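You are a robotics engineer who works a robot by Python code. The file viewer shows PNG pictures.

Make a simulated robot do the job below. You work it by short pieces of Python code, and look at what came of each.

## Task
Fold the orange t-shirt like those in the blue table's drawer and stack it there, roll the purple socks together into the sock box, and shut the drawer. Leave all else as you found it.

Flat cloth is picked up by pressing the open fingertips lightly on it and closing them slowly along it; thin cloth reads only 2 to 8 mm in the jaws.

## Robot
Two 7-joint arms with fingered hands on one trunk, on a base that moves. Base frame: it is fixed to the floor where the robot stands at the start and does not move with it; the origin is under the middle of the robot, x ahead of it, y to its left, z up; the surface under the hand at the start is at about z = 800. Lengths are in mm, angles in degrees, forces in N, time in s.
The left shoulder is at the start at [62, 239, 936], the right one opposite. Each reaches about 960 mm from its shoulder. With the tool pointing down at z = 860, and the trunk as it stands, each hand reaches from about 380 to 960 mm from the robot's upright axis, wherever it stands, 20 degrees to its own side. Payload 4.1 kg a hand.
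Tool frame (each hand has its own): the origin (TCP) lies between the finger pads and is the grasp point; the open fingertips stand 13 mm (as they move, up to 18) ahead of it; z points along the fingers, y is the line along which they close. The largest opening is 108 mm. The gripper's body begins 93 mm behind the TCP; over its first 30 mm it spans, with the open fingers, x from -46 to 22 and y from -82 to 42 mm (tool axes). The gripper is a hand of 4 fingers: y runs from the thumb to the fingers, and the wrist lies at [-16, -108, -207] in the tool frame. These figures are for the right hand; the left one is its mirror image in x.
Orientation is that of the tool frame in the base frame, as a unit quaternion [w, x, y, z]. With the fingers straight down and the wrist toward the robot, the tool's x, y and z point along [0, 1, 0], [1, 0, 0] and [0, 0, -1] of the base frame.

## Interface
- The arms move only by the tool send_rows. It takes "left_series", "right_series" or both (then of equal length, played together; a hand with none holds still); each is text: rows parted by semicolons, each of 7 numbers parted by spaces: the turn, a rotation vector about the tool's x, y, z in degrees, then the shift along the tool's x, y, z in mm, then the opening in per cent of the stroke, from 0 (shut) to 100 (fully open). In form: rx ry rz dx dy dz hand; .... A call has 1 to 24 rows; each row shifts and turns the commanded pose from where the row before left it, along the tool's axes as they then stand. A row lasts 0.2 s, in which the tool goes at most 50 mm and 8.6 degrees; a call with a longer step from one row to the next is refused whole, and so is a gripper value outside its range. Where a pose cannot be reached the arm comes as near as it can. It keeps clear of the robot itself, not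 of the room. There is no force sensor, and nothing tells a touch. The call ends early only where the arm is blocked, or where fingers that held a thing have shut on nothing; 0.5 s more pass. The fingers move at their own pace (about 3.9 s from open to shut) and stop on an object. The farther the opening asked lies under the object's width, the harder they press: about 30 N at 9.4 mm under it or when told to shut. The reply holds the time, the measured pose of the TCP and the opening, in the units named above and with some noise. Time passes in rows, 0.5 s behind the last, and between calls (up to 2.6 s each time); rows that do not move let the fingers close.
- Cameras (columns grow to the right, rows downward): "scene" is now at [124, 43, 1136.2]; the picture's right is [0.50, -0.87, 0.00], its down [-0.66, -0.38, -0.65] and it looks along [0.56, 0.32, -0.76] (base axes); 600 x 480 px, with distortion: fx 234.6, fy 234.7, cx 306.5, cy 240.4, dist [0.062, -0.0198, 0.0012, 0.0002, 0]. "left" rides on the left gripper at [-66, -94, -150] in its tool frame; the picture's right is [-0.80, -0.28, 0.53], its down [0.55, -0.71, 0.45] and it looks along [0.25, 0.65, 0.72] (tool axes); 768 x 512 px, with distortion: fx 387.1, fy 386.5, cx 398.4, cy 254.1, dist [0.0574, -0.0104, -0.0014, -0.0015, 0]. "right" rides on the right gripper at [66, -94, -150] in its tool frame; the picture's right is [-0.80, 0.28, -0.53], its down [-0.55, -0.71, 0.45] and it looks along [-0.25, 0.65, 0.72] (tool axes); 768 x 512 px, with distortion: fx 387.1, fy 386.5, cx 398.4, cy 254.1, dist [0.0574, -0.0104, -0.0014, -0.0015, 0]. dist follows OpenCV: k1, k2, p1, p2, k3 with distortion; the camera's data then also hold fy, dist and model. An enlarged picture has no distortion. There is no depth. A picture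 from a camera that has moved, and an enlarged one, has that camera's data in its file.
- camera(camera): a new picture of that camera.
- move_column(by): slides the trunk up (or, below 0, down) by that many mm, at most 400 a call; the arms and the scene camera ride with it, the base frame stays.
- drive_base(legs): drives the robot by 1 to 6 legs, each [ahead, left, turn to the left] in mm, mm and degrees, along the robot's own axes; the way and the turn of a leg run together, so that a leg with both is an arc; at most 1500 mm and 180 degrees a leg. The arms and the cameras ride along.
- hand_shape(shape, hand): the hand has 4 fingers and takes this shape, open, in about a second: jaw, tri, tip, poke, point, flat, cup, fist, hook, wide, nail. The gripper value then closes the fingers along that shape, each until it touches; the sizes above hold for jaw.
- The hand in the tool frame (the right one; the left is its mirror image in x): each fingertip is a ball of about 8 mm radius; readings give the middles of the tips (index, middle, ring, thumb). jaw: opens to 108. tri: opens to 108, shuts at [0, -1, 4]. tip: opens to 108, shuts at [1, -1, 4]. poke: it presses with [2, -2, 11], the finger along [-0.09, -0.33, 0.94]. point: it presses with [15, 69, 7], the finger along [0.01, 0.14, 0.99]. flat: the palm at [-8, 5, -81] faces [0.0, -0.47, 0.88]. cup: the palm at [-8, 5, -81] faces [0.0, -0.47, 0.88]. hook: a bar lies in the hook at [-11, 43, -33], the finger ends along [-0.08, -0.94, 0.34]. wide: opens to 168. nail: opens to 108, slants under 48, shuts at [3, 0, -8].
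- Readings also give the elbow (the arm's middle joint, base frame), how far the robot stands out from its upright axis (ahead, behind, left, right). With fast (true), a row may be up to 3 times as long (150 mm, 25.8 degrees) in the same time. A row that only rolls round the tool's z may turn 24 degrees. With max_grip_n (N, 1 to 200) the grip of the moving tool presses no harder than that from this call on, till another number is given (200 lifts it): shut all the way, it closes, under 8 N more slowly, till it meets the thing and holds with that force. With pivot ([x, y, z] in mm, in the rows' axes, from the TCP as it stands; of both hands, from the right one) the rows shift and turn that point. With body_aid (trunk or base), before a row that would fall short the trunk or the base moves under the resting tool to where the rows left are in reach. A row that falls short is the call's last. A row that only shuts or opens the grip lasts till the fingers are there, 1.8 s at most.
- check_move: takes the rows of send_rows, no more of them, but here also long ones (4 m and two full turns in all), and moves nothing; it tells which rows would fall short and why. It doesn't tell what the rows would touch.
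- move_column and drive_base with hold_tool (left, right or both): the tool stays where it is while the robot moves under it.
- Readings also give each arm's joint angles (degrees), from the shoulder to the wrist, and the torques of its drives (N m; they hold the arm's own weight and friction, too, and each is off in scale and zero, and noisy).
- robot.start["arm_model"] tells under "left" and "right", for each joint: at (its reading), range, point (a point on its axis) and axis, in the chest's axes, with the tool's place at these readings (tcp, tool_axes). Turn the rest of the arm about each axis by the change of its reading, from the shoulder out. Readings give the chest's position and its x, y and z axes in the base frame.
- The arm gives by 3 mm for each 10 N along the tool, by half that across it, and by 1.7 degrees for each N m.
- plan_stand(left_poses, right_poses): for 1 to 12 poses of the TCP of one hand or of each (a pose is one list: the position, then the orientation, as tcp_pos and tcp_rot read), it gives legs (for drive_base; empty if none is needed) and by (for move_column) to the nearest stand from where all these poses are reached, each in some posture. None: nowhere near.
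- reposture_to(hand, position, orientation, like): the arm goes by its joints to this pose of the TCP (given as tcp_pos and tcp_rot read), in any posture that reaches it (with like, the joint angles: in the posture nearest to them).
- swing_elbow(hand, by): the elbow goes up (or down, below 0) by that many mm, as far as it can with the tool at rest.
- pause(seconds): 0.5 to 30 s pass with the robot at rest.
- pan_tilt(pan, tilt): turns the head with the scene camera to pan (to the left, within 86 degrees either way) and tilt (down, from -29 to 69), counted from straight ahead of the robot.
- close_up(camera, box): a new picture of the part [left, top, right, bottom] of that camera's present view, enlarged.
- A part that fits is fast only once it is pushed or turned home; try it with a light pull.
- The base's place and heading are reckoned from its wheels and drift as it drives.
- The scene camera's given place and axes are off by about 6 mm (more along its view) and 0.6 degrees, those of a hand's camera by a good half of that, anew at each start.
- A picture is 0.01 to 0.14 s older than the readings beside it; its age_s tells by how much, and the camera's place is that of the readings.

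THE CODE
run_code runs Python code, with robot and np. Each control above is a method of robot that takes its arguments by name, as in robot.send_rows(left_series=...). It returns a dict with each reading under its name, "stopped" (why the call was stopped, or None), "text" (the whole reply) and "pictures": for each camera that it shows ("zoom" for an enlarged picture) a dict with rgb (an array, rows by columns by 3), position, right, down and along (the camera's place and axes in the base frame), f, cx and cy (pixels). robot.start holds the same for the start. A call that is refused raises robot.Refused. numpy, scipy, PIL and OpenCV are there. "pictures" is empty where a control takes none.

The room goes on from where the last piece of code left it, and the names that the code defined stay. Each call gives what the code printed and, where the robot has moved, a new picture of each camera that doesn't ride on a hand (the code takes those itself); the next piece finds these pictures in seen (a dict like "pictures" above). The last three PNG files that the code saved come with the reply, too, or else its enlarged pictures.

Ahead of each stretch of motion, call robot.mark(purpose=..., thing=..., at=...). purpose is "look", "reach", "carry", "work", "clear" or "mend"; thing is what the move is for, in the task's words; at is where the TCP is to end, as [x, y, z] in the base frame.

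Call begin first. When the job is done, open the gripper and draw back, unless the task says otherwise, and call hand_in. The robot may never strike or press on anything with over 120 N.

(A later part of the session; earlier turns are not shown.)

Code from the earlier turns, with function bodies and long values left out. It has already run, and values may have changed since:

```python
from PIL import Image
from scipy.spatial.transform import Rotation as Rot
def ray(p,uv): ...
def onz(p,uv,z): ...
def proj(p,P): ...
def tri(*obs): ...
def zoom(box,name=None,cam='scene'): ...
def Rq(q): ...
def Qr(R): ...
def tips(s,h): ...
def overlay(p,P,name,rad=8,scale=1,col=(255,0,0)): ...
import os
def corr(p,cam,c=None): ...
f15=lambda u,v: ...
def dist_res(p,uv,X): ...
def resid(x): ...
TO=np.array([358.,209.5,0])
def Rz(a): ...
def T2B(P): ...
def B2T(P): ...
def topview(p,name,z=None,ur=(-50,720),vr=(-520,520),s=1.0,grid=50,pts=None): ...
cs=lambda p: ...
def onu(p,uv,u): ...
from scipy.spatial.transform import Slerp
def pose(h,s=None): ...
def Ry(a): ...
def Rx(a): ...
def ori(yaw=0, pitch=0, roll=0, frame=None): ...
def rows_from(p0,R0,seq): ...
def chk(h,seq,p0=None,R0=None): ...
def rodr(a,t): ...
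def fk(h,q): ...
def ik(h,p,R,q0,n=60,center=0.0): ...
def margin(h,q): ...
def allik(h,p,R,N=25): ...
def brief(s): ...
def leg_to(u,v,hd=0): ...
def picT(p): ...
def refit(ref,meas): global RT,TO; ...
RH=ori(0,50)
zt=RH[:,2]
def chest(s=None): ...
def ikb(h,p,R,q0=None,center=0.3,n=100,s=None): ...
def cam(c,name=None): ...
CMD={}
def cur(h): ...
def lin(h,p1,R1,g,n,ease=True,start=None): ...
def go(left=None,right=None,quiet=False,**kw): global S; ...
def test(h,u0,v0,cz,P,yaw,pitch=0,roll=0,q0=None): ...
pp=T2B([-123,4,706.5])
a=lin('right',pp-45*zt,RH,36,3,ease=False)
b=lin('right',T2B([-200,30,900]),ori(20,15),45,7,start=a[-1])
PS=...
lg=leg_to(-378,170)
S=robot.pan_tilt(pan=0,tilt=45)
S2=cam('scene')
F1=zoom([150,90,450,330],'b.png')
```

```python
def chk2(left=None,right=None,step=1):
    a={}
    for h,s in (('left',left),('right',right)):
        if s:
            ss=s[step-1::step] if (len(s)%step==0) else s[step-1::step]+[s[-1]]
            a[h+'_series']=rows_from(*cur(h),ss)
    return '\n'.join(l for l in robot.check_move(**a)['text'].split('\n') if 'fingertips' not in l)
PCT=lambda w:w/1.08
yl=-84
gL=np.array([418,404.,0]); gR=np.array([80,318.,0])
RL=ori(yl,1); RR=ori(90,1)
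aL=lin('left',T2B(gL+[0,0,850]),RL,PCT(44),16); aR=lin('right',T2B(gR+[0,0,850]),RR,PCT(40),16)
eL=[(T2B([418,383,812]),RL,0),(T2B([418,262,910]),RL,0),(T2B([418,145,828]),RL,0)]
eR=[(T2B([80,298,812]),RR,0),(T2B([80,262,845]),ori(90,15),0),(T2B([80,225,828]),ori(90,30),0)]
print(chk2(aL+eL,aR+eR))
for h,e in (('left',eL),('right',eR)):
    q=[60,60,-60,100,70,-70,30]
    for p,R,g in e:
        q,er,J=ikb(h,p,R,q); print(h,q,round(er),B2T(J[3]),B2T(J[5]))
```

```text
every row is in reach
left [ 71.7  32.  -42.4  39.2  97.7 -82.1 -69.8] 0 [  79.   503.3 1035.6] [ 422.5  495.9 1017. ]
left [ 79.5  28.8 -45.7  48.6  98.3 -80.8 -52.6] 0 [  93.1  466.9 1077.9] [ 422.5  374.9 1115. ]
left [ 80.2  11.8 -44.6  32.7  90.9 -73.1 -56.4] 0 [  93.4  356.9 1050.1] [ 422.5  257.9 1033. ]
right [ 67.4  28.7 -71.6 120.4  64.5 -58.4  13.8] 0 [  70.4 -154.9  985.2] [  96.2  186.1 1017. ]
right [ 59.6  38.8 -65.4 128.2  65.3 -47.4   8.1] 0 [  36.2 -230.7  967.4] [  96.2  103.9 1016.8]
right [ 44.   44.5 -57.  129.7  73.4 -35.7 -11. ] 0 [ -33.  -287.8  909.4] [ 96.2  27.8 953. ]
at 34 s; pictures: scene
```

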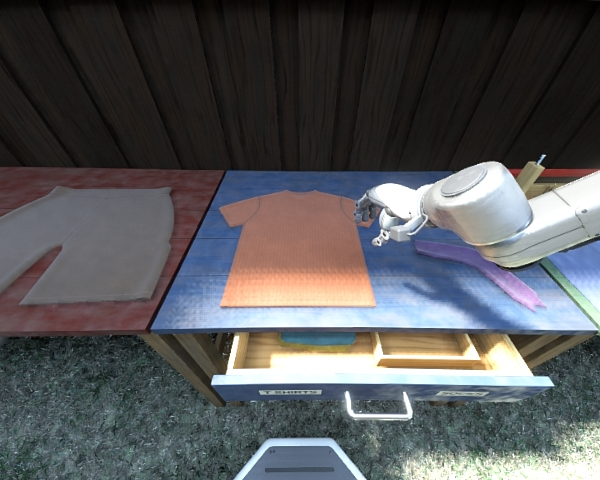

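```python
robot.mark(purpose='reach',thing='orange t-shirt, left sleeve and hem corner',at=T2B(gR+[0,0,813]).round().tolist())
go(left=aL,right=aR)
def hands(name='a.png',drop=True):
    ims=[];ps={}
    for h in ('left','right'):
        p=cam(h); ps[h]=p; t=tips(S,h); t2=t.copy(); t2[:,2]=803
        overlay(p,np.r_[t2] if drop else t,'_t.png',rad=3,col=(0,255,0)); ims.append(Image.open('_t.png').copy())
    os.remove('_t.png')
    im=Image.new('RGB',(1536,512)); im.paste(ims[0],(0,0)); im.paste(ims[1],(768,0)); im.save(name); return ps
HP=hands()
a=topview(HP['left'],None,z=803,ur=(280,560),vr=(240,500),s=2,grid=20,pts=B2T(tips(S,'left')))
topview(HP['left'],'b.png',z=803,ur=(280,560),vr=(240,500),s=2,grid=20,pts=B2T(tips(S,'left')))
topview(HP['right'],'c.png',z=803,ur=(0,280),vr=(200,460),s=2,grid=20,pts=B2T(tips(S,'right')))
print(S['left_fingertips'],S['right_fingertips'])
```

```text
left off [-0.4 -1.9  1.3] 0.2
  right off [ 0.5 -0.1  0.7] 0.2
t 37.8 stopped None base [-51.8, 254.9, 16.5] inT [-372.3  169.1] chest z 1088.9
  left T [417.6 402.1 851.3] w 44.1 q [70.6, 34.7, -34.7, 46.1, 92.4, -87.6, -65.2] elb [  73.  525. 1038.]
  right T [ 80.5 317.9 850.7] w 39.4 q [115.5, 26.9, -124.0, 111.0, 4.1, 1.3, 101.7] elb [  67.  -56. 1273.]
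[[-8.0, 28.1, 3.9], [10.4, 29.5, 3.7], [27.1, 31.4, -0.1], [3.6, -30.2, 2.9]] [[8.9, 28.0, 3.7], [-9.6, 27.2, 4.2], [-26.2, 28.2, -0.1], [-1.5, -27.2, 2.8]]
at 38 s; pictures: scene, a.png, b.png, c.png
```

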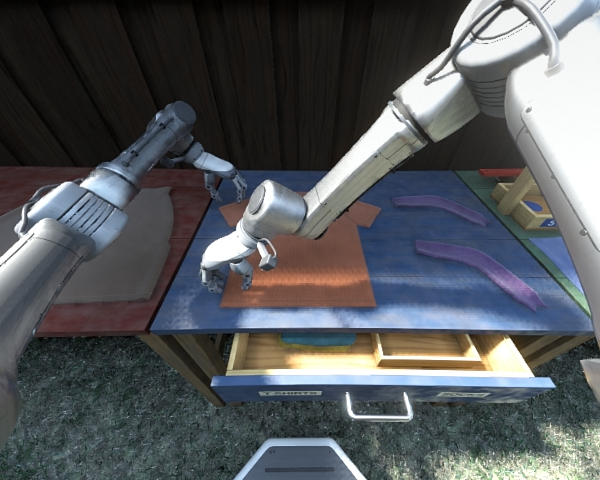

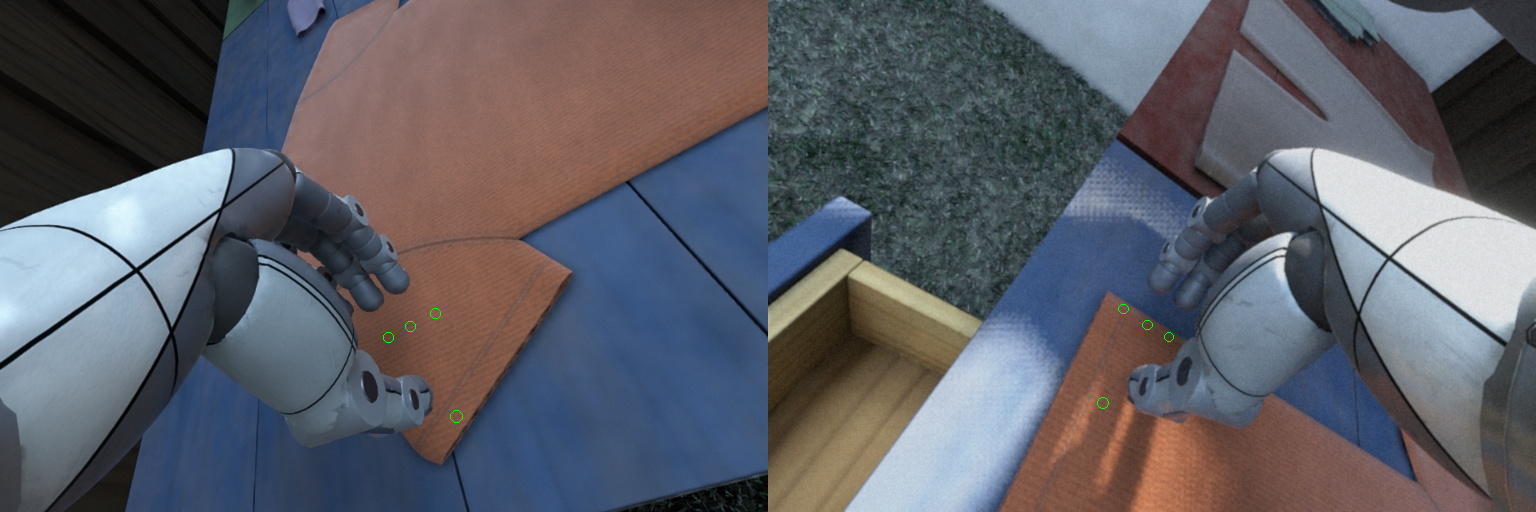

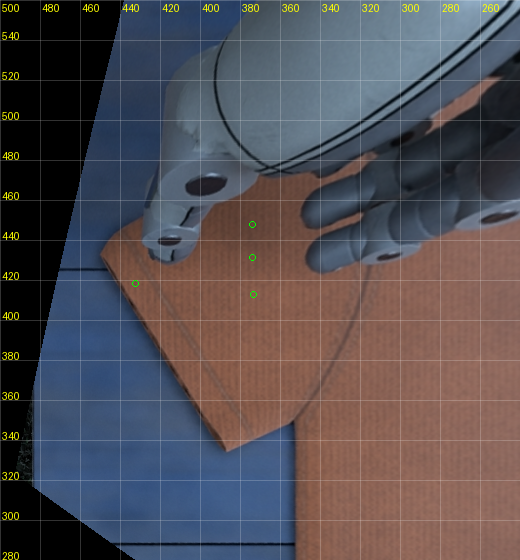

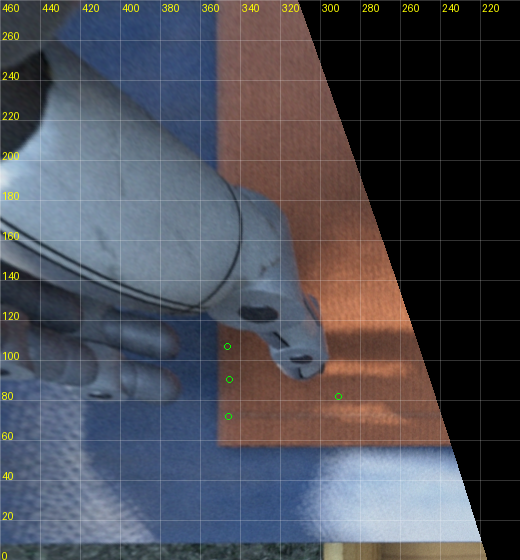

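```python
dL=lin('left',T2B(gL+[0,0,811]),RL,PCT(44),5); dR=lin('right',T2B(gR+[0,-1,811]),RR,PCT(40),5)
print(chk2(dL+eL,dR+eR))
go(left=dL,right=dR); print(S['left_fingertips'],S['right_fingertips']); print(B2T(tips(S,'left')),B2T(tips(S,'right')))
```

```text
every row is in reach
  left off [-0.6 -2.4  3.8] 0.3
  right off [ 0.4 -0.4  3.4] 0.3
t 39.4 stopped None base [-51.8, 254.9, 16.5] inT [-372.3  169.1] chest z 1089.1
  left T [417.4 401.6 814.8] w 44.1 q [68.9, 32.8, -34.8, 43.1, 91.3, -85.5, -68.5] elb [  73.  517. 1023.]
  right T [ 80.4 316.6 814.4] w 40.0 q [111.0, 25.0, -124.4, 109.5, 3.2, -1.3, 99.8] elb [  79.  -53. 1241.]
[[-8.0, 28.1, 3.9], [10.4, 29.5, 3.7], [27.1, 31.4, -0.1], [3.6, -30.2, 2.9]] [[8.9, 28.0, 3.7], [-9.6, 27.2, 4.2], [-26.2, 28.2, -0.1], [-1.5, -27.2, 2.8]]
[[412.3 372.8 811.3]
 [430.8 373.3 811.6]
 [447.6 373.2 815.5]
 [417.9 432.  811.5]] [[ 71.5 344.6 811.1]
 [ 90.  343.8 810.5]
 [106.6 344.7 814.8]
 [ 81.9 289.4 811.3]]
at 39 s; pictures: scene
```

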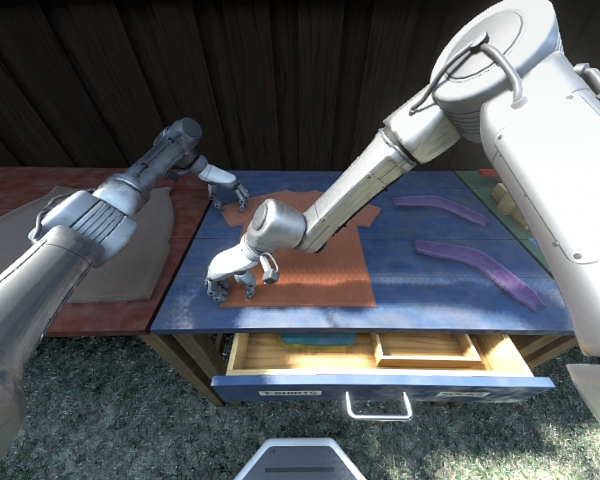

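```python
def pinch(h,w0,side,n=10,share=1.0,dz=0):
    p0,R=cur(h); y=R[:,1].copy(); y[2]=0; y/=np.linalg.norm(y); out=[]
    for i in range(1,n+1):
        w=w0*(1-i/n); out.append((p0+side*share*y*(w0-w)/2+[0,0,dz*i/n],R,PCT(w)))
    return out+[out[-1]]
robot.mark(purpose='work',thing='orange t-shirt, left side',at=T2B([80,228,828]).round().tolist())
go(left=pinch('left',44,+1),right=pinch('right',40,-1)); print(S['left_fingertips'],S['right_fingertips'])
HP=hands()
z1=zoom([280,230,520,450],cam='left'); z2=zoom([270,230,510,450],cam='right')
def side(ims,name):
    ims=[Image.fromarray(i['rgb'] if isinstance(i,dict) else i) for i in ims]
    im=Image.new('RGB',(sum(i.width for i in ims),max(i.height for i in ims))); x=0
    for i in ims: im.paste(i,(x,0)); x+=i.width
    im.save(name)
side([z1,z2],'b.png')
```

```text
left off [-0.6 -2.2  3.3] 0.2
  right off [ 0.9 -0.8  1.9] 0.1
t 42.1 stopped None base [-51.8, 254.9, 16.5] inT [-372.3  169.1] chest z 1088.9
  left T [419.7 379.9 814.3] w 6.7 q [69.3, 31.3, -35.0, 43.5, 90.6, -84.7, -66.8] elb [  76.  506. 1021.]
  right T [ 80.9 296.2 812.9] w 5.5 q [109.8, 28.0, -124.8, 111.7, 1.7, -1.7, 98.5] elb [  80.  -75. 1238.]
[[-7.6, 12.2, 3.9], [10.0, 10.1, 2.6], [26.4, 6.8, -0.1], [-3.4, -1.4, -0.6]] [[14.3, 7.7, 2.8], [-10.0, 11.0, 2.2], [-26.9, 6.6, 1.6], [3.7, 0.3, -1.9]]
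at 43 s; pictures: scene, a.png, b.png
```

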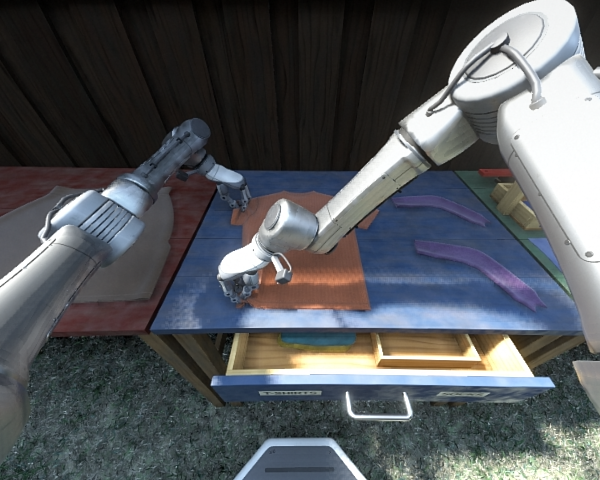

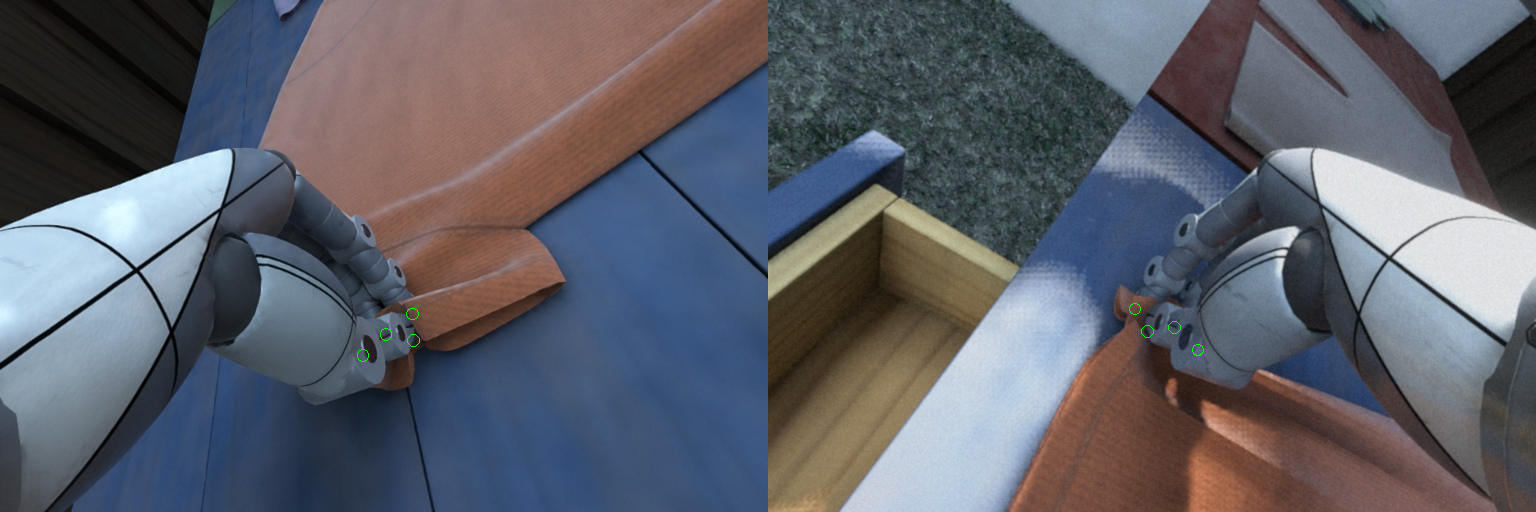

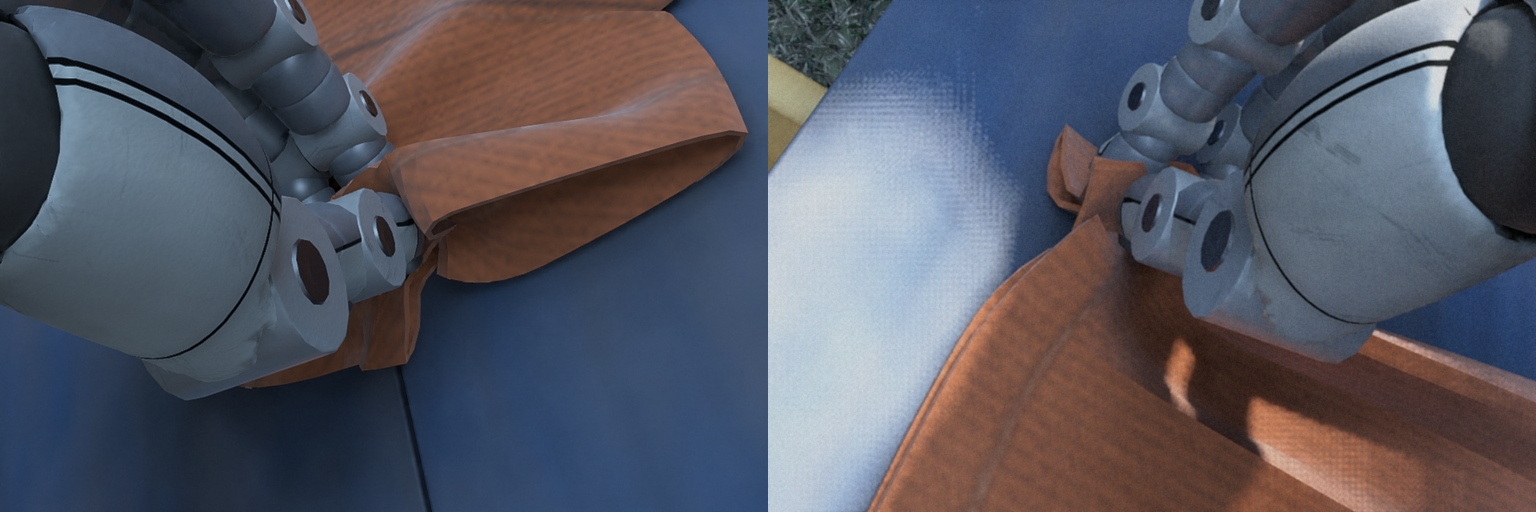

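```python
def look(name='a.png',box=(150,130,450,370),ur=(-20,620),vr=(-200,500),s=1.4,z=803,pts=None,zn=None):
    global SC,SZ
    SC=cam('scene'); SZ=cs(zoom(list(box),zn)); return topview([SC,SZ],name,z=z,ur=ur,vr=vr,s=s,pts=pts)
_=look(zn='b.png')
```

```text
at 46 s; pictures: b.png, a.png
```

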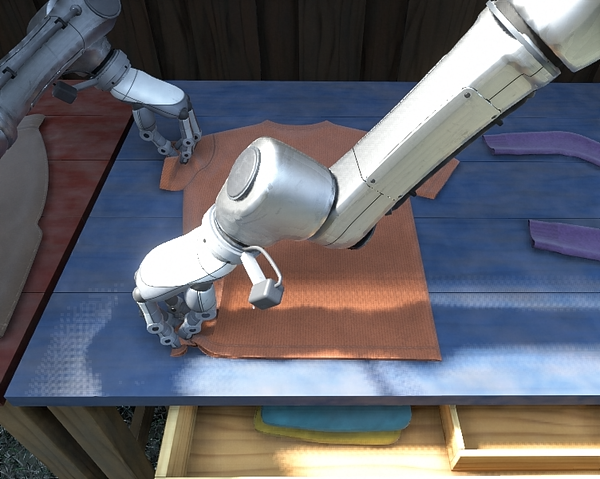

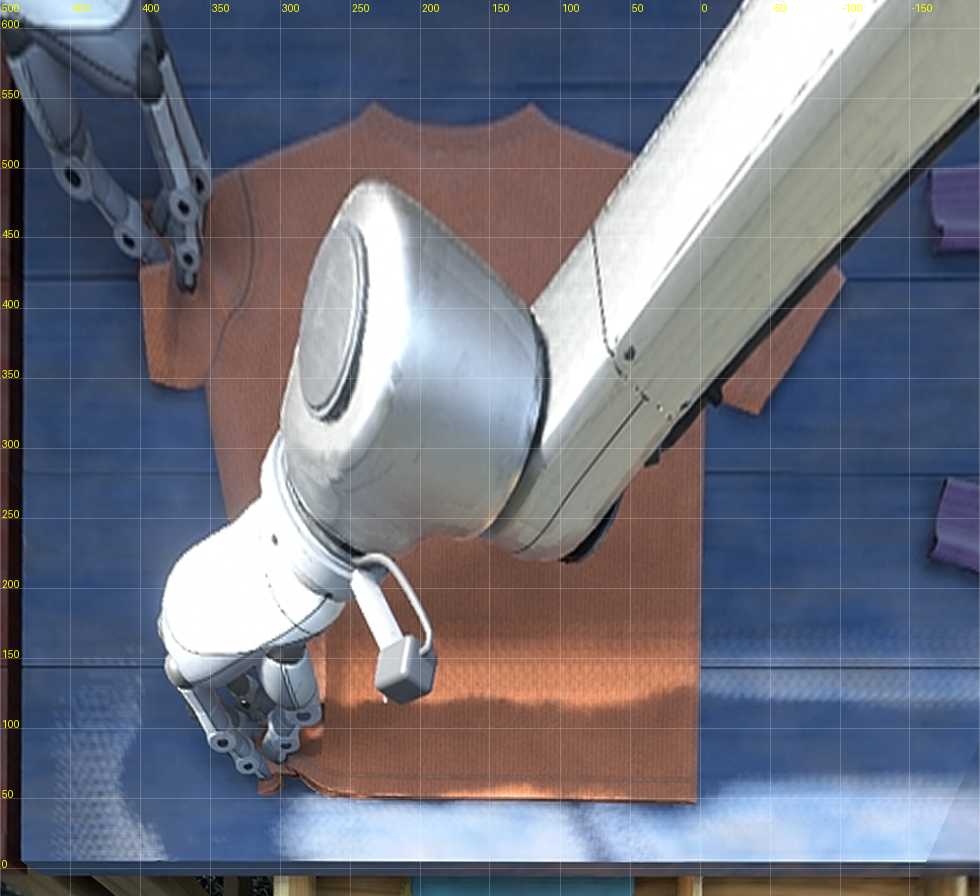

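```python
def arc(h,p1,R1,H,n,g=0,t1=1.0):
    p0,R0=cur(h); p1=np.array(p1,float); sl=Slerp([0,1],Rot.from_matrix([R0,R1])); out=[]
    for i in range(1,n+1):
        t=i/n*t1; a=np.pi*(0.6*t+0.4*(3*t*t-2*t**3)); s=(1-np.cos(a))/2; s=0.85*s+0.15*a/np.pi
        out.append((p0+(p1-p0)*s+[0,0,H*np.sin(a)],sl(min(1,a/np.pi)).as_matrix(),g))
    return out
fL=arc('left',T2B([416,170,832]),RL,85,14); fR=arc('right',T2B([78,236,830]),ori(90,28),28,14)
print(chk2(fL,fR))
go(left=fL,right=fR)
_=look(zn='b.png'); HP=hands('c.png')
```

```text
every row is in reach
  left off [ 0.1 -1.4  2.5] 0.1
  right off [ 0.1 -0.2  0.5] 0.1
t 53.1 stopped None base [-51.8, 254.9, 16.5] inT [-372.3  169.1] chest z 1088.8
  left T [416.1 168.6 834.5] w 2.0 q [75.1, 16.2, -39.0, 45.1, 84.7, -76.7, -50.9] elb [  92.  398. 1026.]
  right T [ 78.1 235.8 830.5] w 0.0 q [72.4, 50.7, -97.9, 118.2, -13.6, 2.5, 81.6] elb [  35. -276. 1057.]
at 53 s; pictures: scene, b.png, a.png, c.png
```

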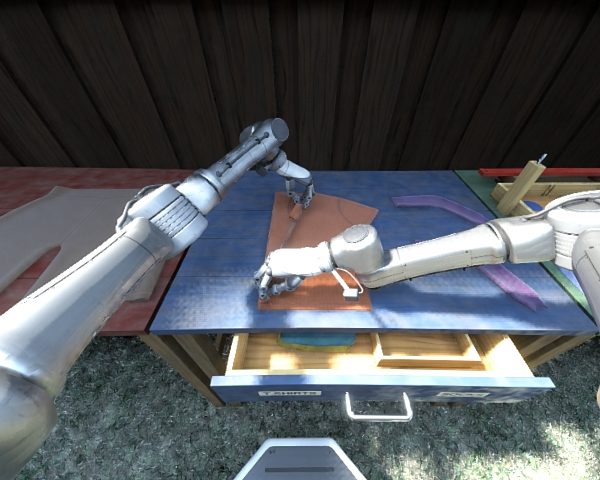

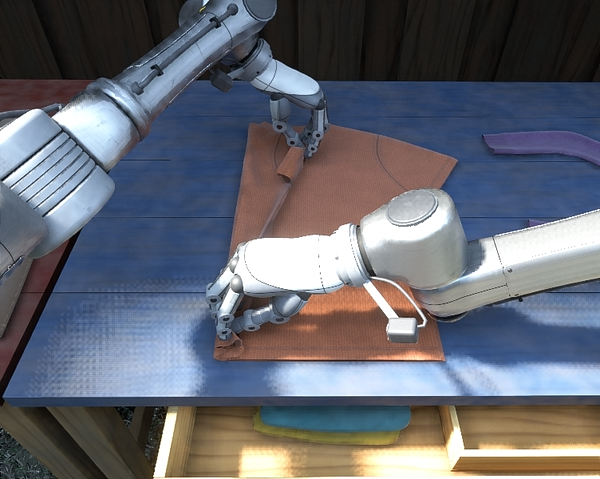

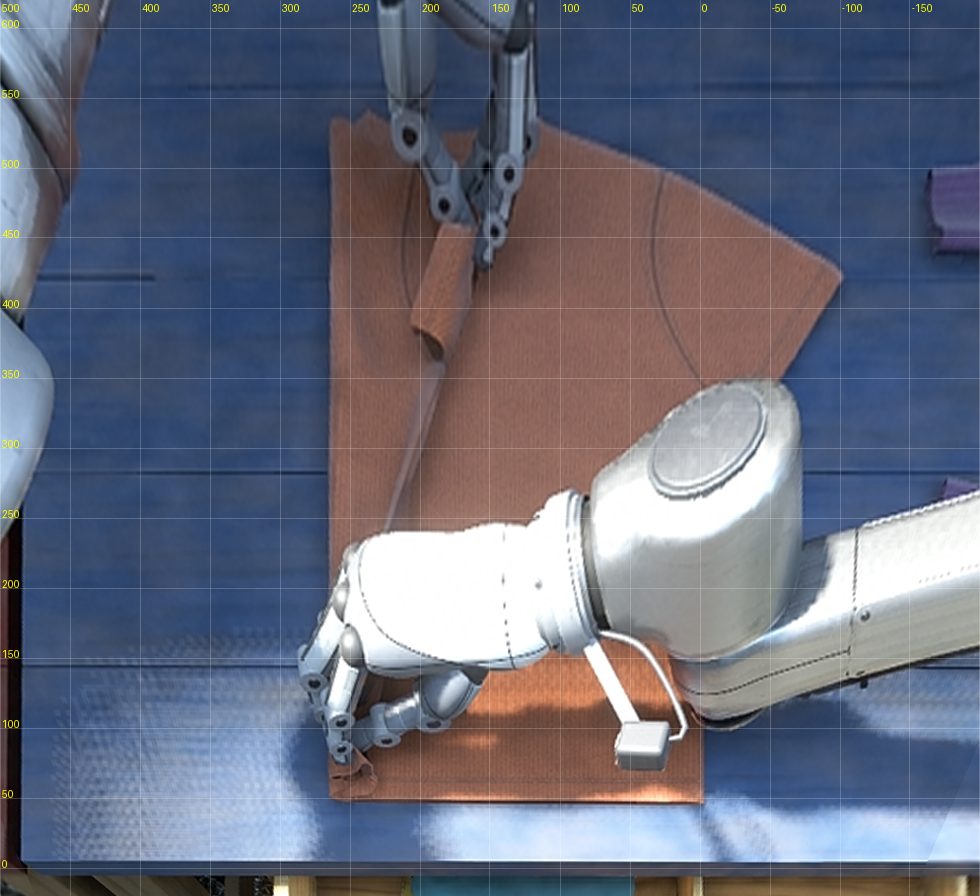

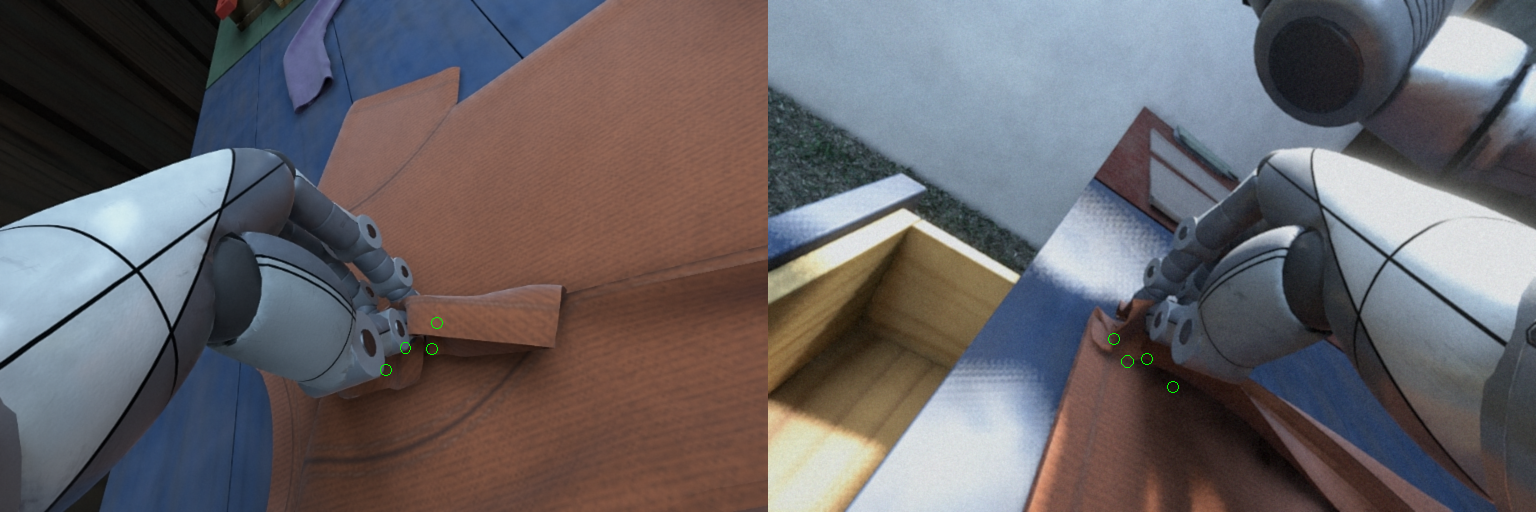

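```python
def unpinch(h,w1,side,n=5,share=1.0,dz=0):
    p0,R=cur(h); y=R[:,1].copy(); y[2]=0; y/=np.linalg.norm(y)
    return [(p0+side*share*y*w1*i/n/2+[0,0,dz*i/n],R,PCT(w1*i/n)) for i in range(1,n+1)]
robot.mark(purpose='clear',thing='orange t-shirt, left side',at=T2B([110,150,900]).round().tolist())
uL=unpinch('left',36,+1,7,dz=-6); uR=unpinch('right',36,-1,7,dz=-3)
lL=lin('left',uL[-1][0]+T2B([0,-30,60])-TO,RL,PCT(40),5,start=uL[-1]); lR=lin('right',uR[-1][0]+T2B([5,-45,55])-TO,ori(90,20),PCT(42),5,start=uR[-1])
go(left=uL+lL,right=uR+lR)
_=look(zn='b.png'); HP=hands('c.png')
```

```text
left off [-0.8 -1.2  1.9] 0.1
  right off [-0.3 -0.9 -0.2] 0.2
t 56.7 stopped None base [-51.8, 254.9, 16.5] inT [-372.3  169.1] chest z 1088.8
  left T [417.1 120.9 887.9] w 38.6 q [82.2, 11.8, -38.0, 39.2, 84.4, -78.1, -48.8] elb [  96.  356. 1065.]
  right T [ 82.7 172.1 881.8] w 39.4 q [89.6, 60.8, -109.0, 123.7, -11.2, 7.8, 87.5] elb [  14. -301. 1169.]
at 57 s; pictures: scene, b.png, a.png, c.png
```

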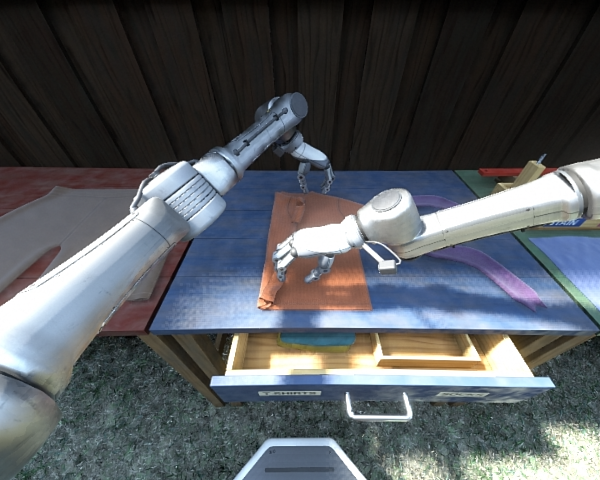

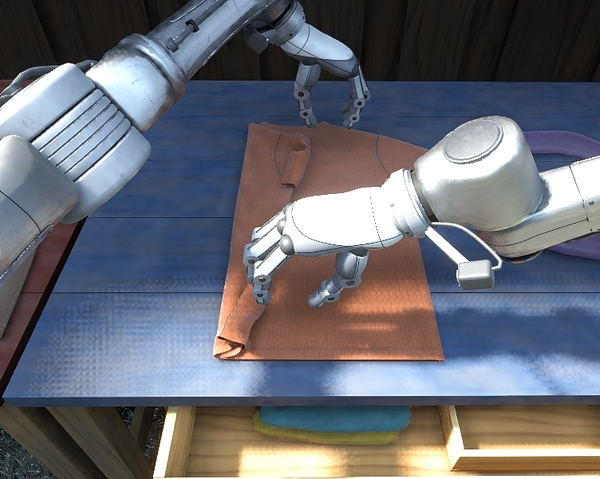

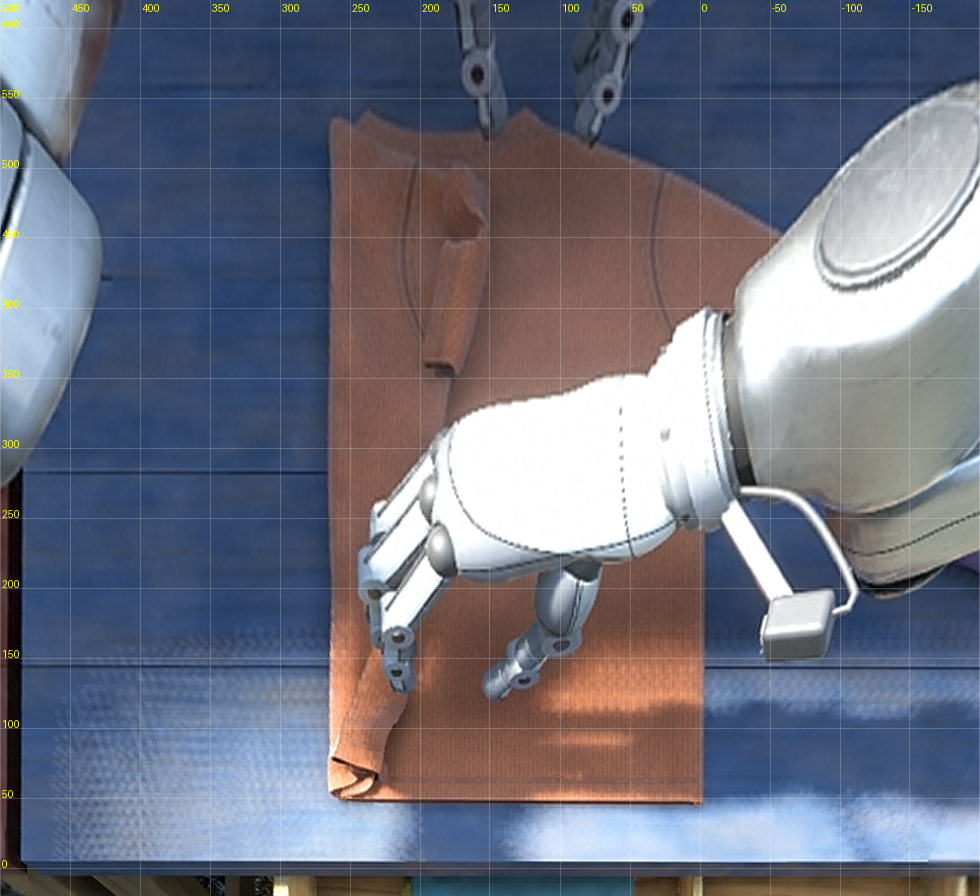

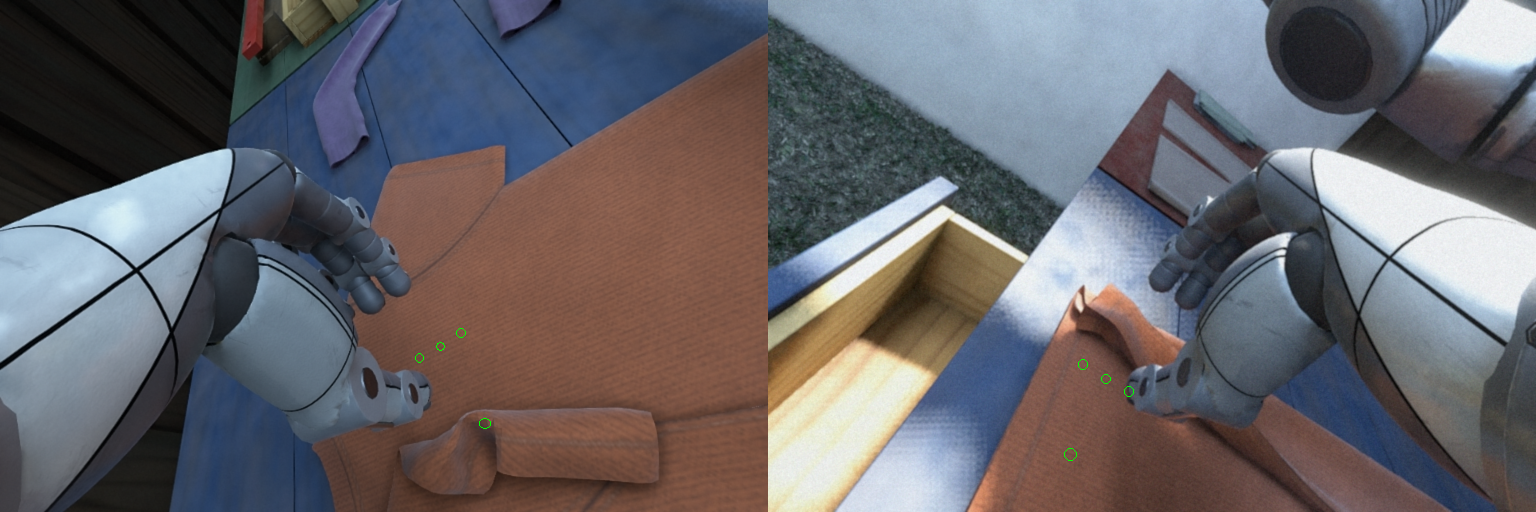

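```python
z0=zoom([245,265,305,315],'a.png'); z1=zoom([270,260,500,460],'b.png',cam='right'); z2=zoom([360,370,700,512],'c.png',cam='left')
```

```text
at 57 s; pictures: a.png, b.png, c.png
```

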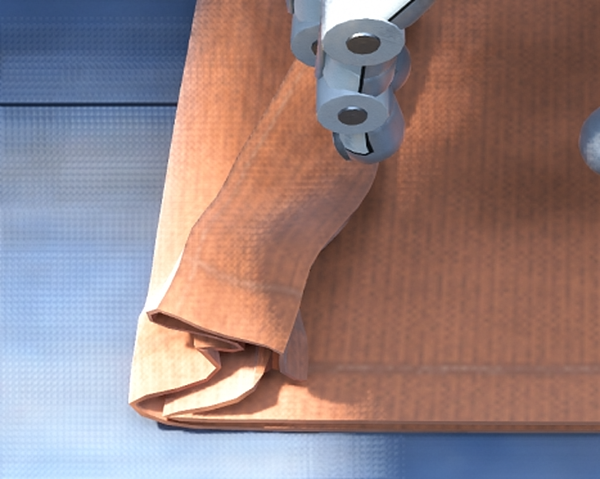

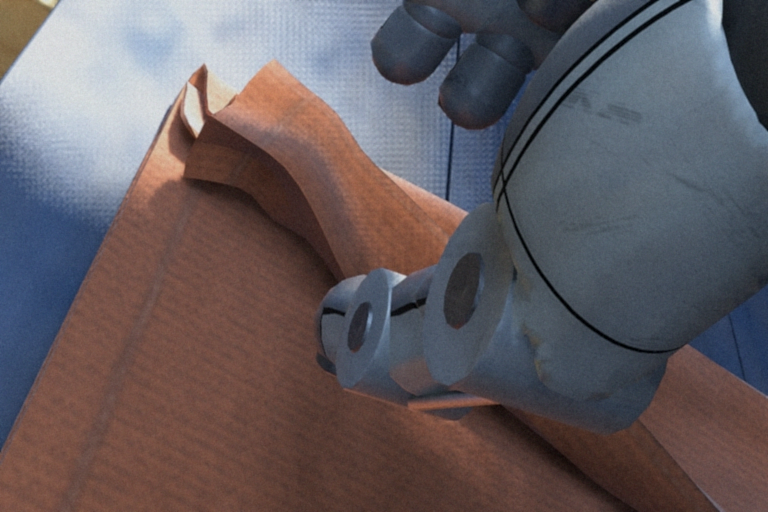

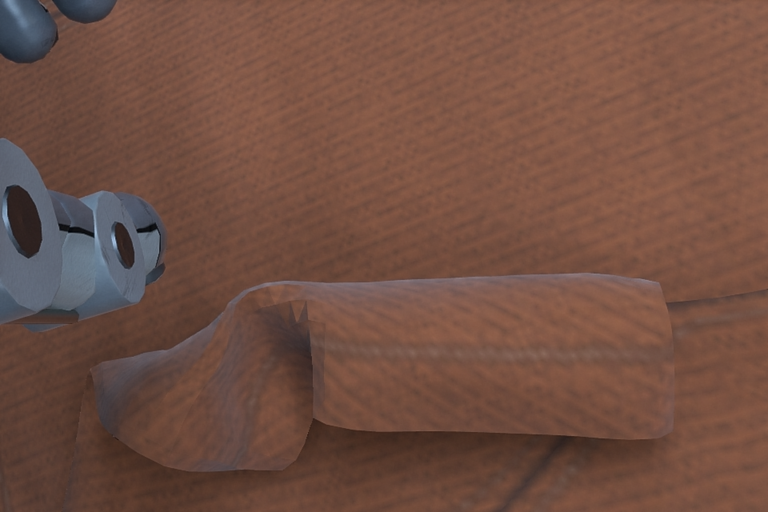

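```python
a0=cs(z0); a1=corr(z1,'right'); a2=corr(z2,'left')
def triT(*o):
    X,r=tri(*o); return B2T(X),r
print('margin corner',triT((a0,(150,315)),(a1,(275,60))))
print('margin inner',triT((a0,(283,353)),(a1,(215,115))))
print('pleat low',triT((a0,(305,380)),(a1,(186,178))))
print('crease',triT((a0,(130,403)),(a1,(205,66))))
z3=zoom([270,180,330,240],'a.png'); a3=cs(z3)
side([z3,z2],'a.png')
```

```text
margin corner (array([ 66.3, 258.7, 824.9]), [1.0, 1.0])
margin inner (array([ 56.5, 226.1, 824. ]), [1.0, 1.0])
pleat low (array([ 60.8, 222.9, 803.7]), [0.8, 0.8])
crease (array([ 53. , 264.1, 806.1]), [0.4, 0.4])
at 57 s; pictures: a.png
```

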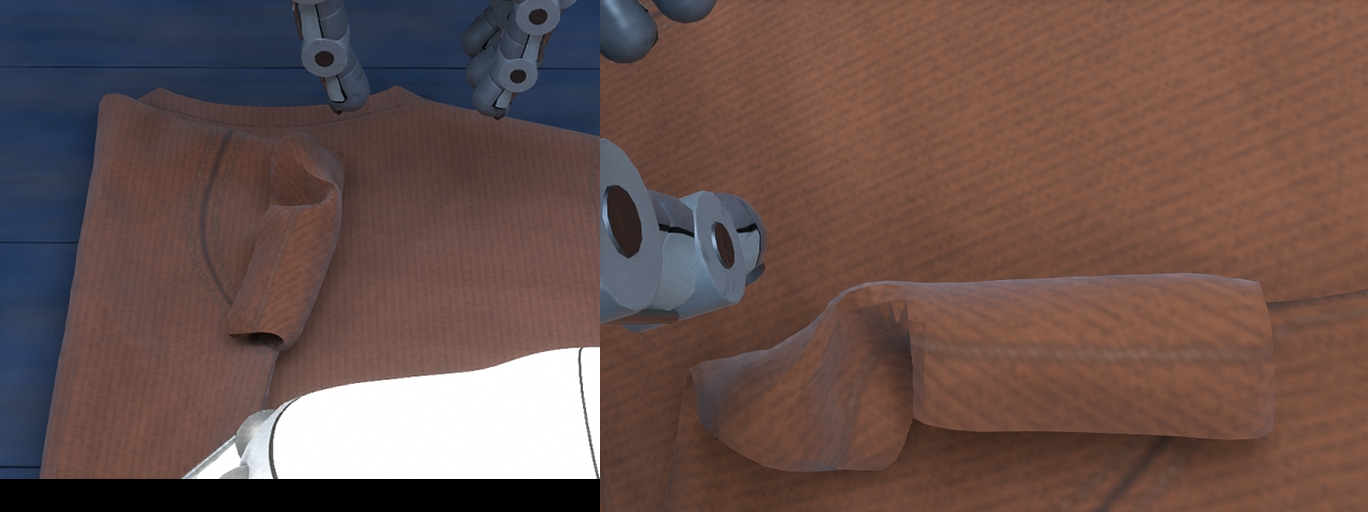

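```python
print(triT((a3,(229,335)),(a2,(672,436))),triT((a3,(266,208)),(a2,(315,420))),triT((a3,(286,345)),(a2,(660,283))),triT((a3,(343,155)),(a2,(95,368))))
def seqT(h,wps,start=None):
    # wps: (posT,R,width_mm,n)
    out=[]; s=start
    for P,R,w,n in wps:
        out+=lin(h,T2B(P),R,PCT(w),n,ease=False,start=s); s=out[-1]
    return out
RsL=ori(-84,10); RsR=ori(90,-8)
sL=seqT('left',[((402,170,865),RsL,50,3),((398,184,835),RsL,50,3),((398,182,826),RsL,50,1),((398,150,826),RsL,50,4),((400,70,825),RsL,50,7),((395,50,870),RsL,50,2)])
sR=seqT('right',[((82,235,870),ori(90,2),70,3),((80,247,835),RsR,70,3),((80,243,829),RsR,70,1),((80,205,829),RsR,70,4),((80,130,825),RsR,70,7),((90,110,870),RsR,60,2)])
print(chk2(sL,sR))
```

```text
(array([348.3, 196.2, 812.1]), [0.3, 0.3]) (array([407.5, 180.3, 831.7]), [2.4, 2.4]) (array([336.3, 172.8, 817.3]), [0.5, 0.5]) (array([465.1, 149.6, 817.4]), [0.6, 0.6])
every row is in reach
at 57 s; pictures: scene
```

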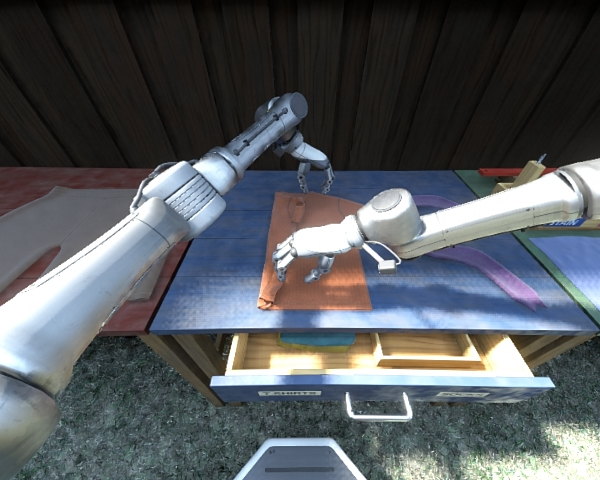

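```python
robot.mark(purpose='work',thing='orange t-shirt, smoothing the left flap',at=T2B([80,130,826]).round().tolist())
sL=seqT('left',[((402,165,870),RsL,64,3),((398,176,838),RsL,64,3),((398,173,828),RsL,64,1),((398,115,828),RsL,64,6)])
sR=seqT('right',[((82,235,872),ori(90,2),70,3),((80,247,836),RsR,70,3),((80,243,829),RsR,70,1),((80,183,829),RsR,70,6)])
go(left=sL,right=sR)
_=look(zn='b.png'); HP=hands('c.png')
```

```text
left off [-0.6 -1.8  1.8] 0.1
  right off [ 0.8 -1.2  0. ] 0.3
t 60.4 stopped None base [-51.8, 254.9, 16.5] inT [-372.3  169.1] chest z 1089.7
  left T [397.4 113.2 829.8] w 62.6 q [70.1, 15.1, -36.9, 53.7, 85.7, -70.5, -47.3] elb [ 83. 402. 993.]
  right T [ 80.8 181.8 829. ] w 68.7 q [118.5, 36.9, -136.4, 119.6, -2.8, 3.8, 99.5] elb [  48. -120. 1301.]
at 61 s; pictures: scene, b.png, a.png, c.png
```

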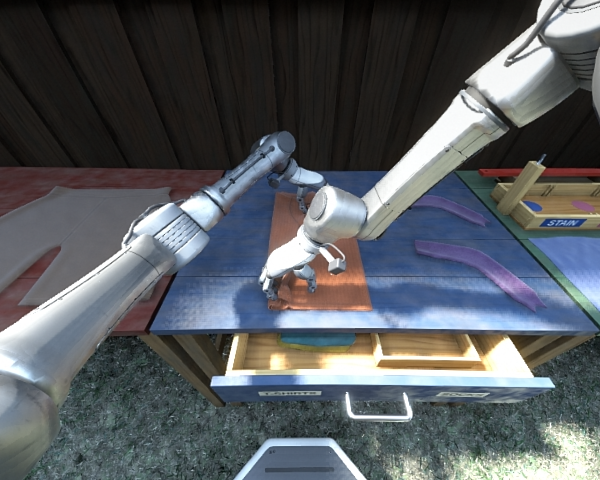

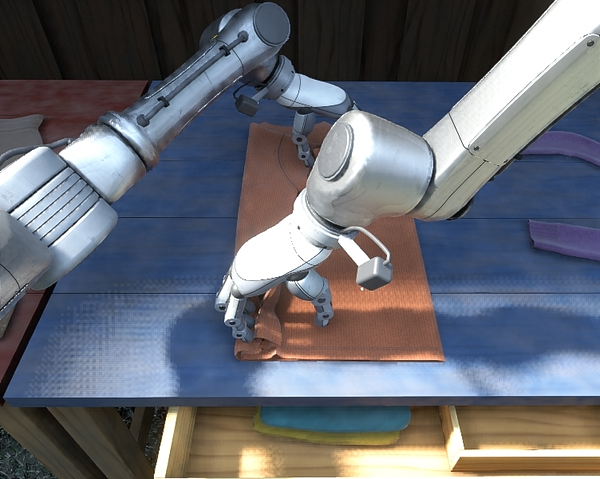

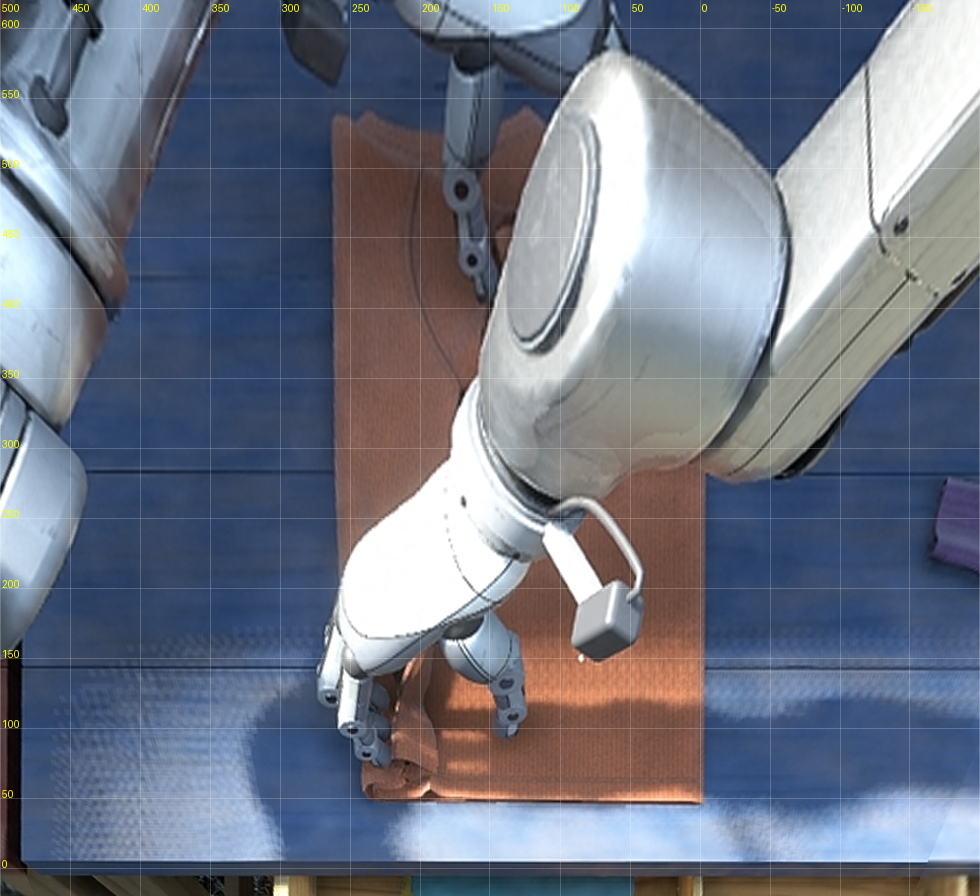

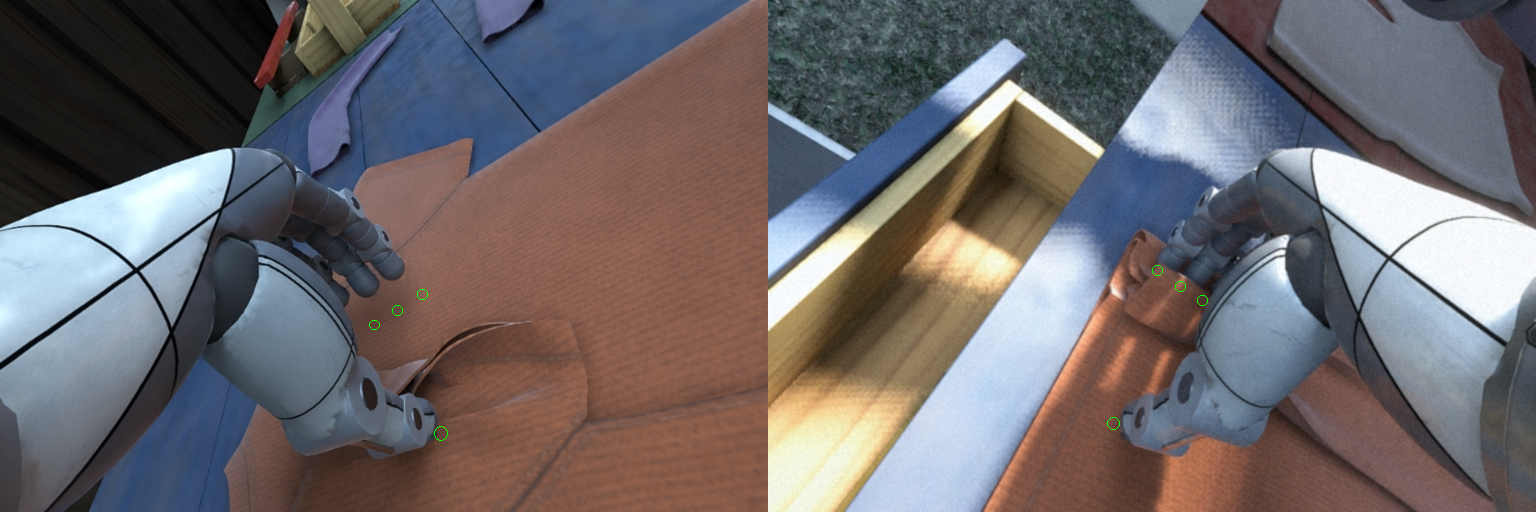

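```python
z0=zoom([250,265,315,317],'a.png'); z1=zoom([300,200,520,390],'b.png',cam='right')
print(B2T(tips(S,'right')))
```

```text
[[ 73.1 224.5 819.5]
 [ 90.8 223.6 819.4]
 [107.7 224.  822.7]
 [ 85.5 138.9 832.3]]
at 61 s; pictures: a.png, b.png
```

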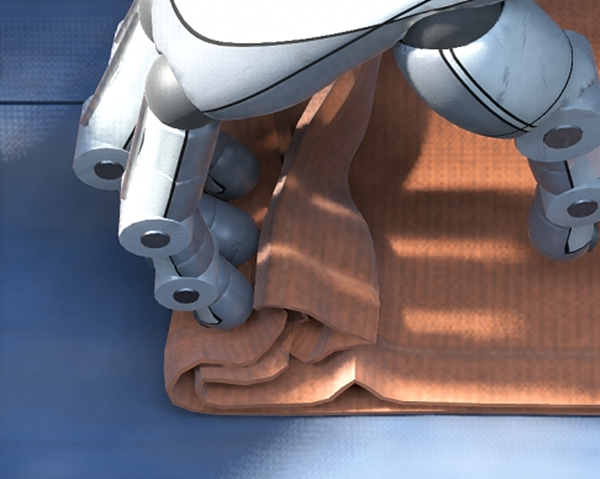

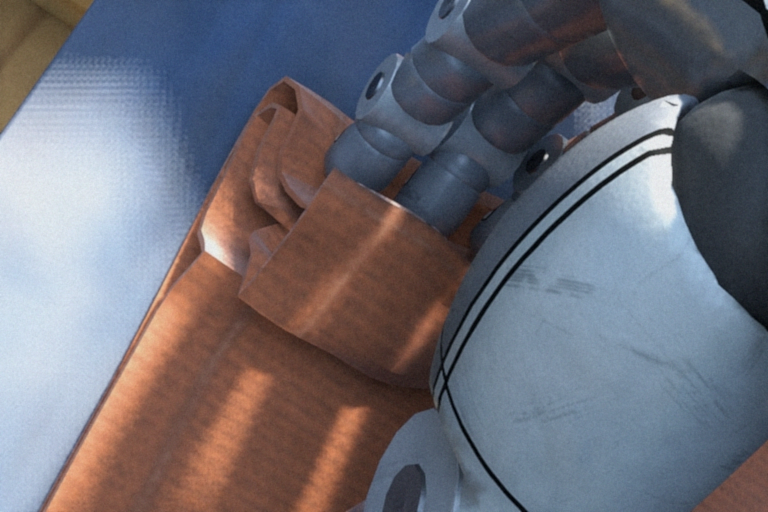

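```python
robot.mark(purpose='mend',thing='orange t-shirt, left hem corner',at=T2B([78,200,830]).round().tolist())
pR=pinch('right',69,+1,n=13,share=0.85,dz=1)
sL=seqT('left',[((402,55,826),RsL,64,7),((385,60,870),ori(-84,5),50,3),((330,130,910),ori(-84,1),40,4)])
go(left=sL,right=pR); print(S['right_fingertips'])
z1=zoom([270,200,520,420],'b.png',cam='right'); _=look()
```

```text
left off [-0.1 -1.7  1.5] 0.3
  right off [ 0.4 -1.6  0.4] 0.3
t 64.0 stopped None base [-51.8, 254.9, 16.5] inT [-372.3  169.1] chest z 1089.2
  left T [329.9 128.3 911.5] w 40.0 q [70.5, 23.9, -40.3, 80.1, 82.3, -80.0, -24.2] elb [  84.  457. 1010.]
  right T [ 80.4 210.8 830.4] w 0.0 q [119.4, 33.0, -134.7, 117.7, -0.5, 3.6, 101.0] elb [  52.  -93. 1302.]
[[10.0, 4.6, 5.0], [-9.2, 5.8, 5.0], [-27.3, 0.6, 0.3], [0.6, -10.8, 4.7]]
at 64 s; pictures: scene, b.png, a.png
```

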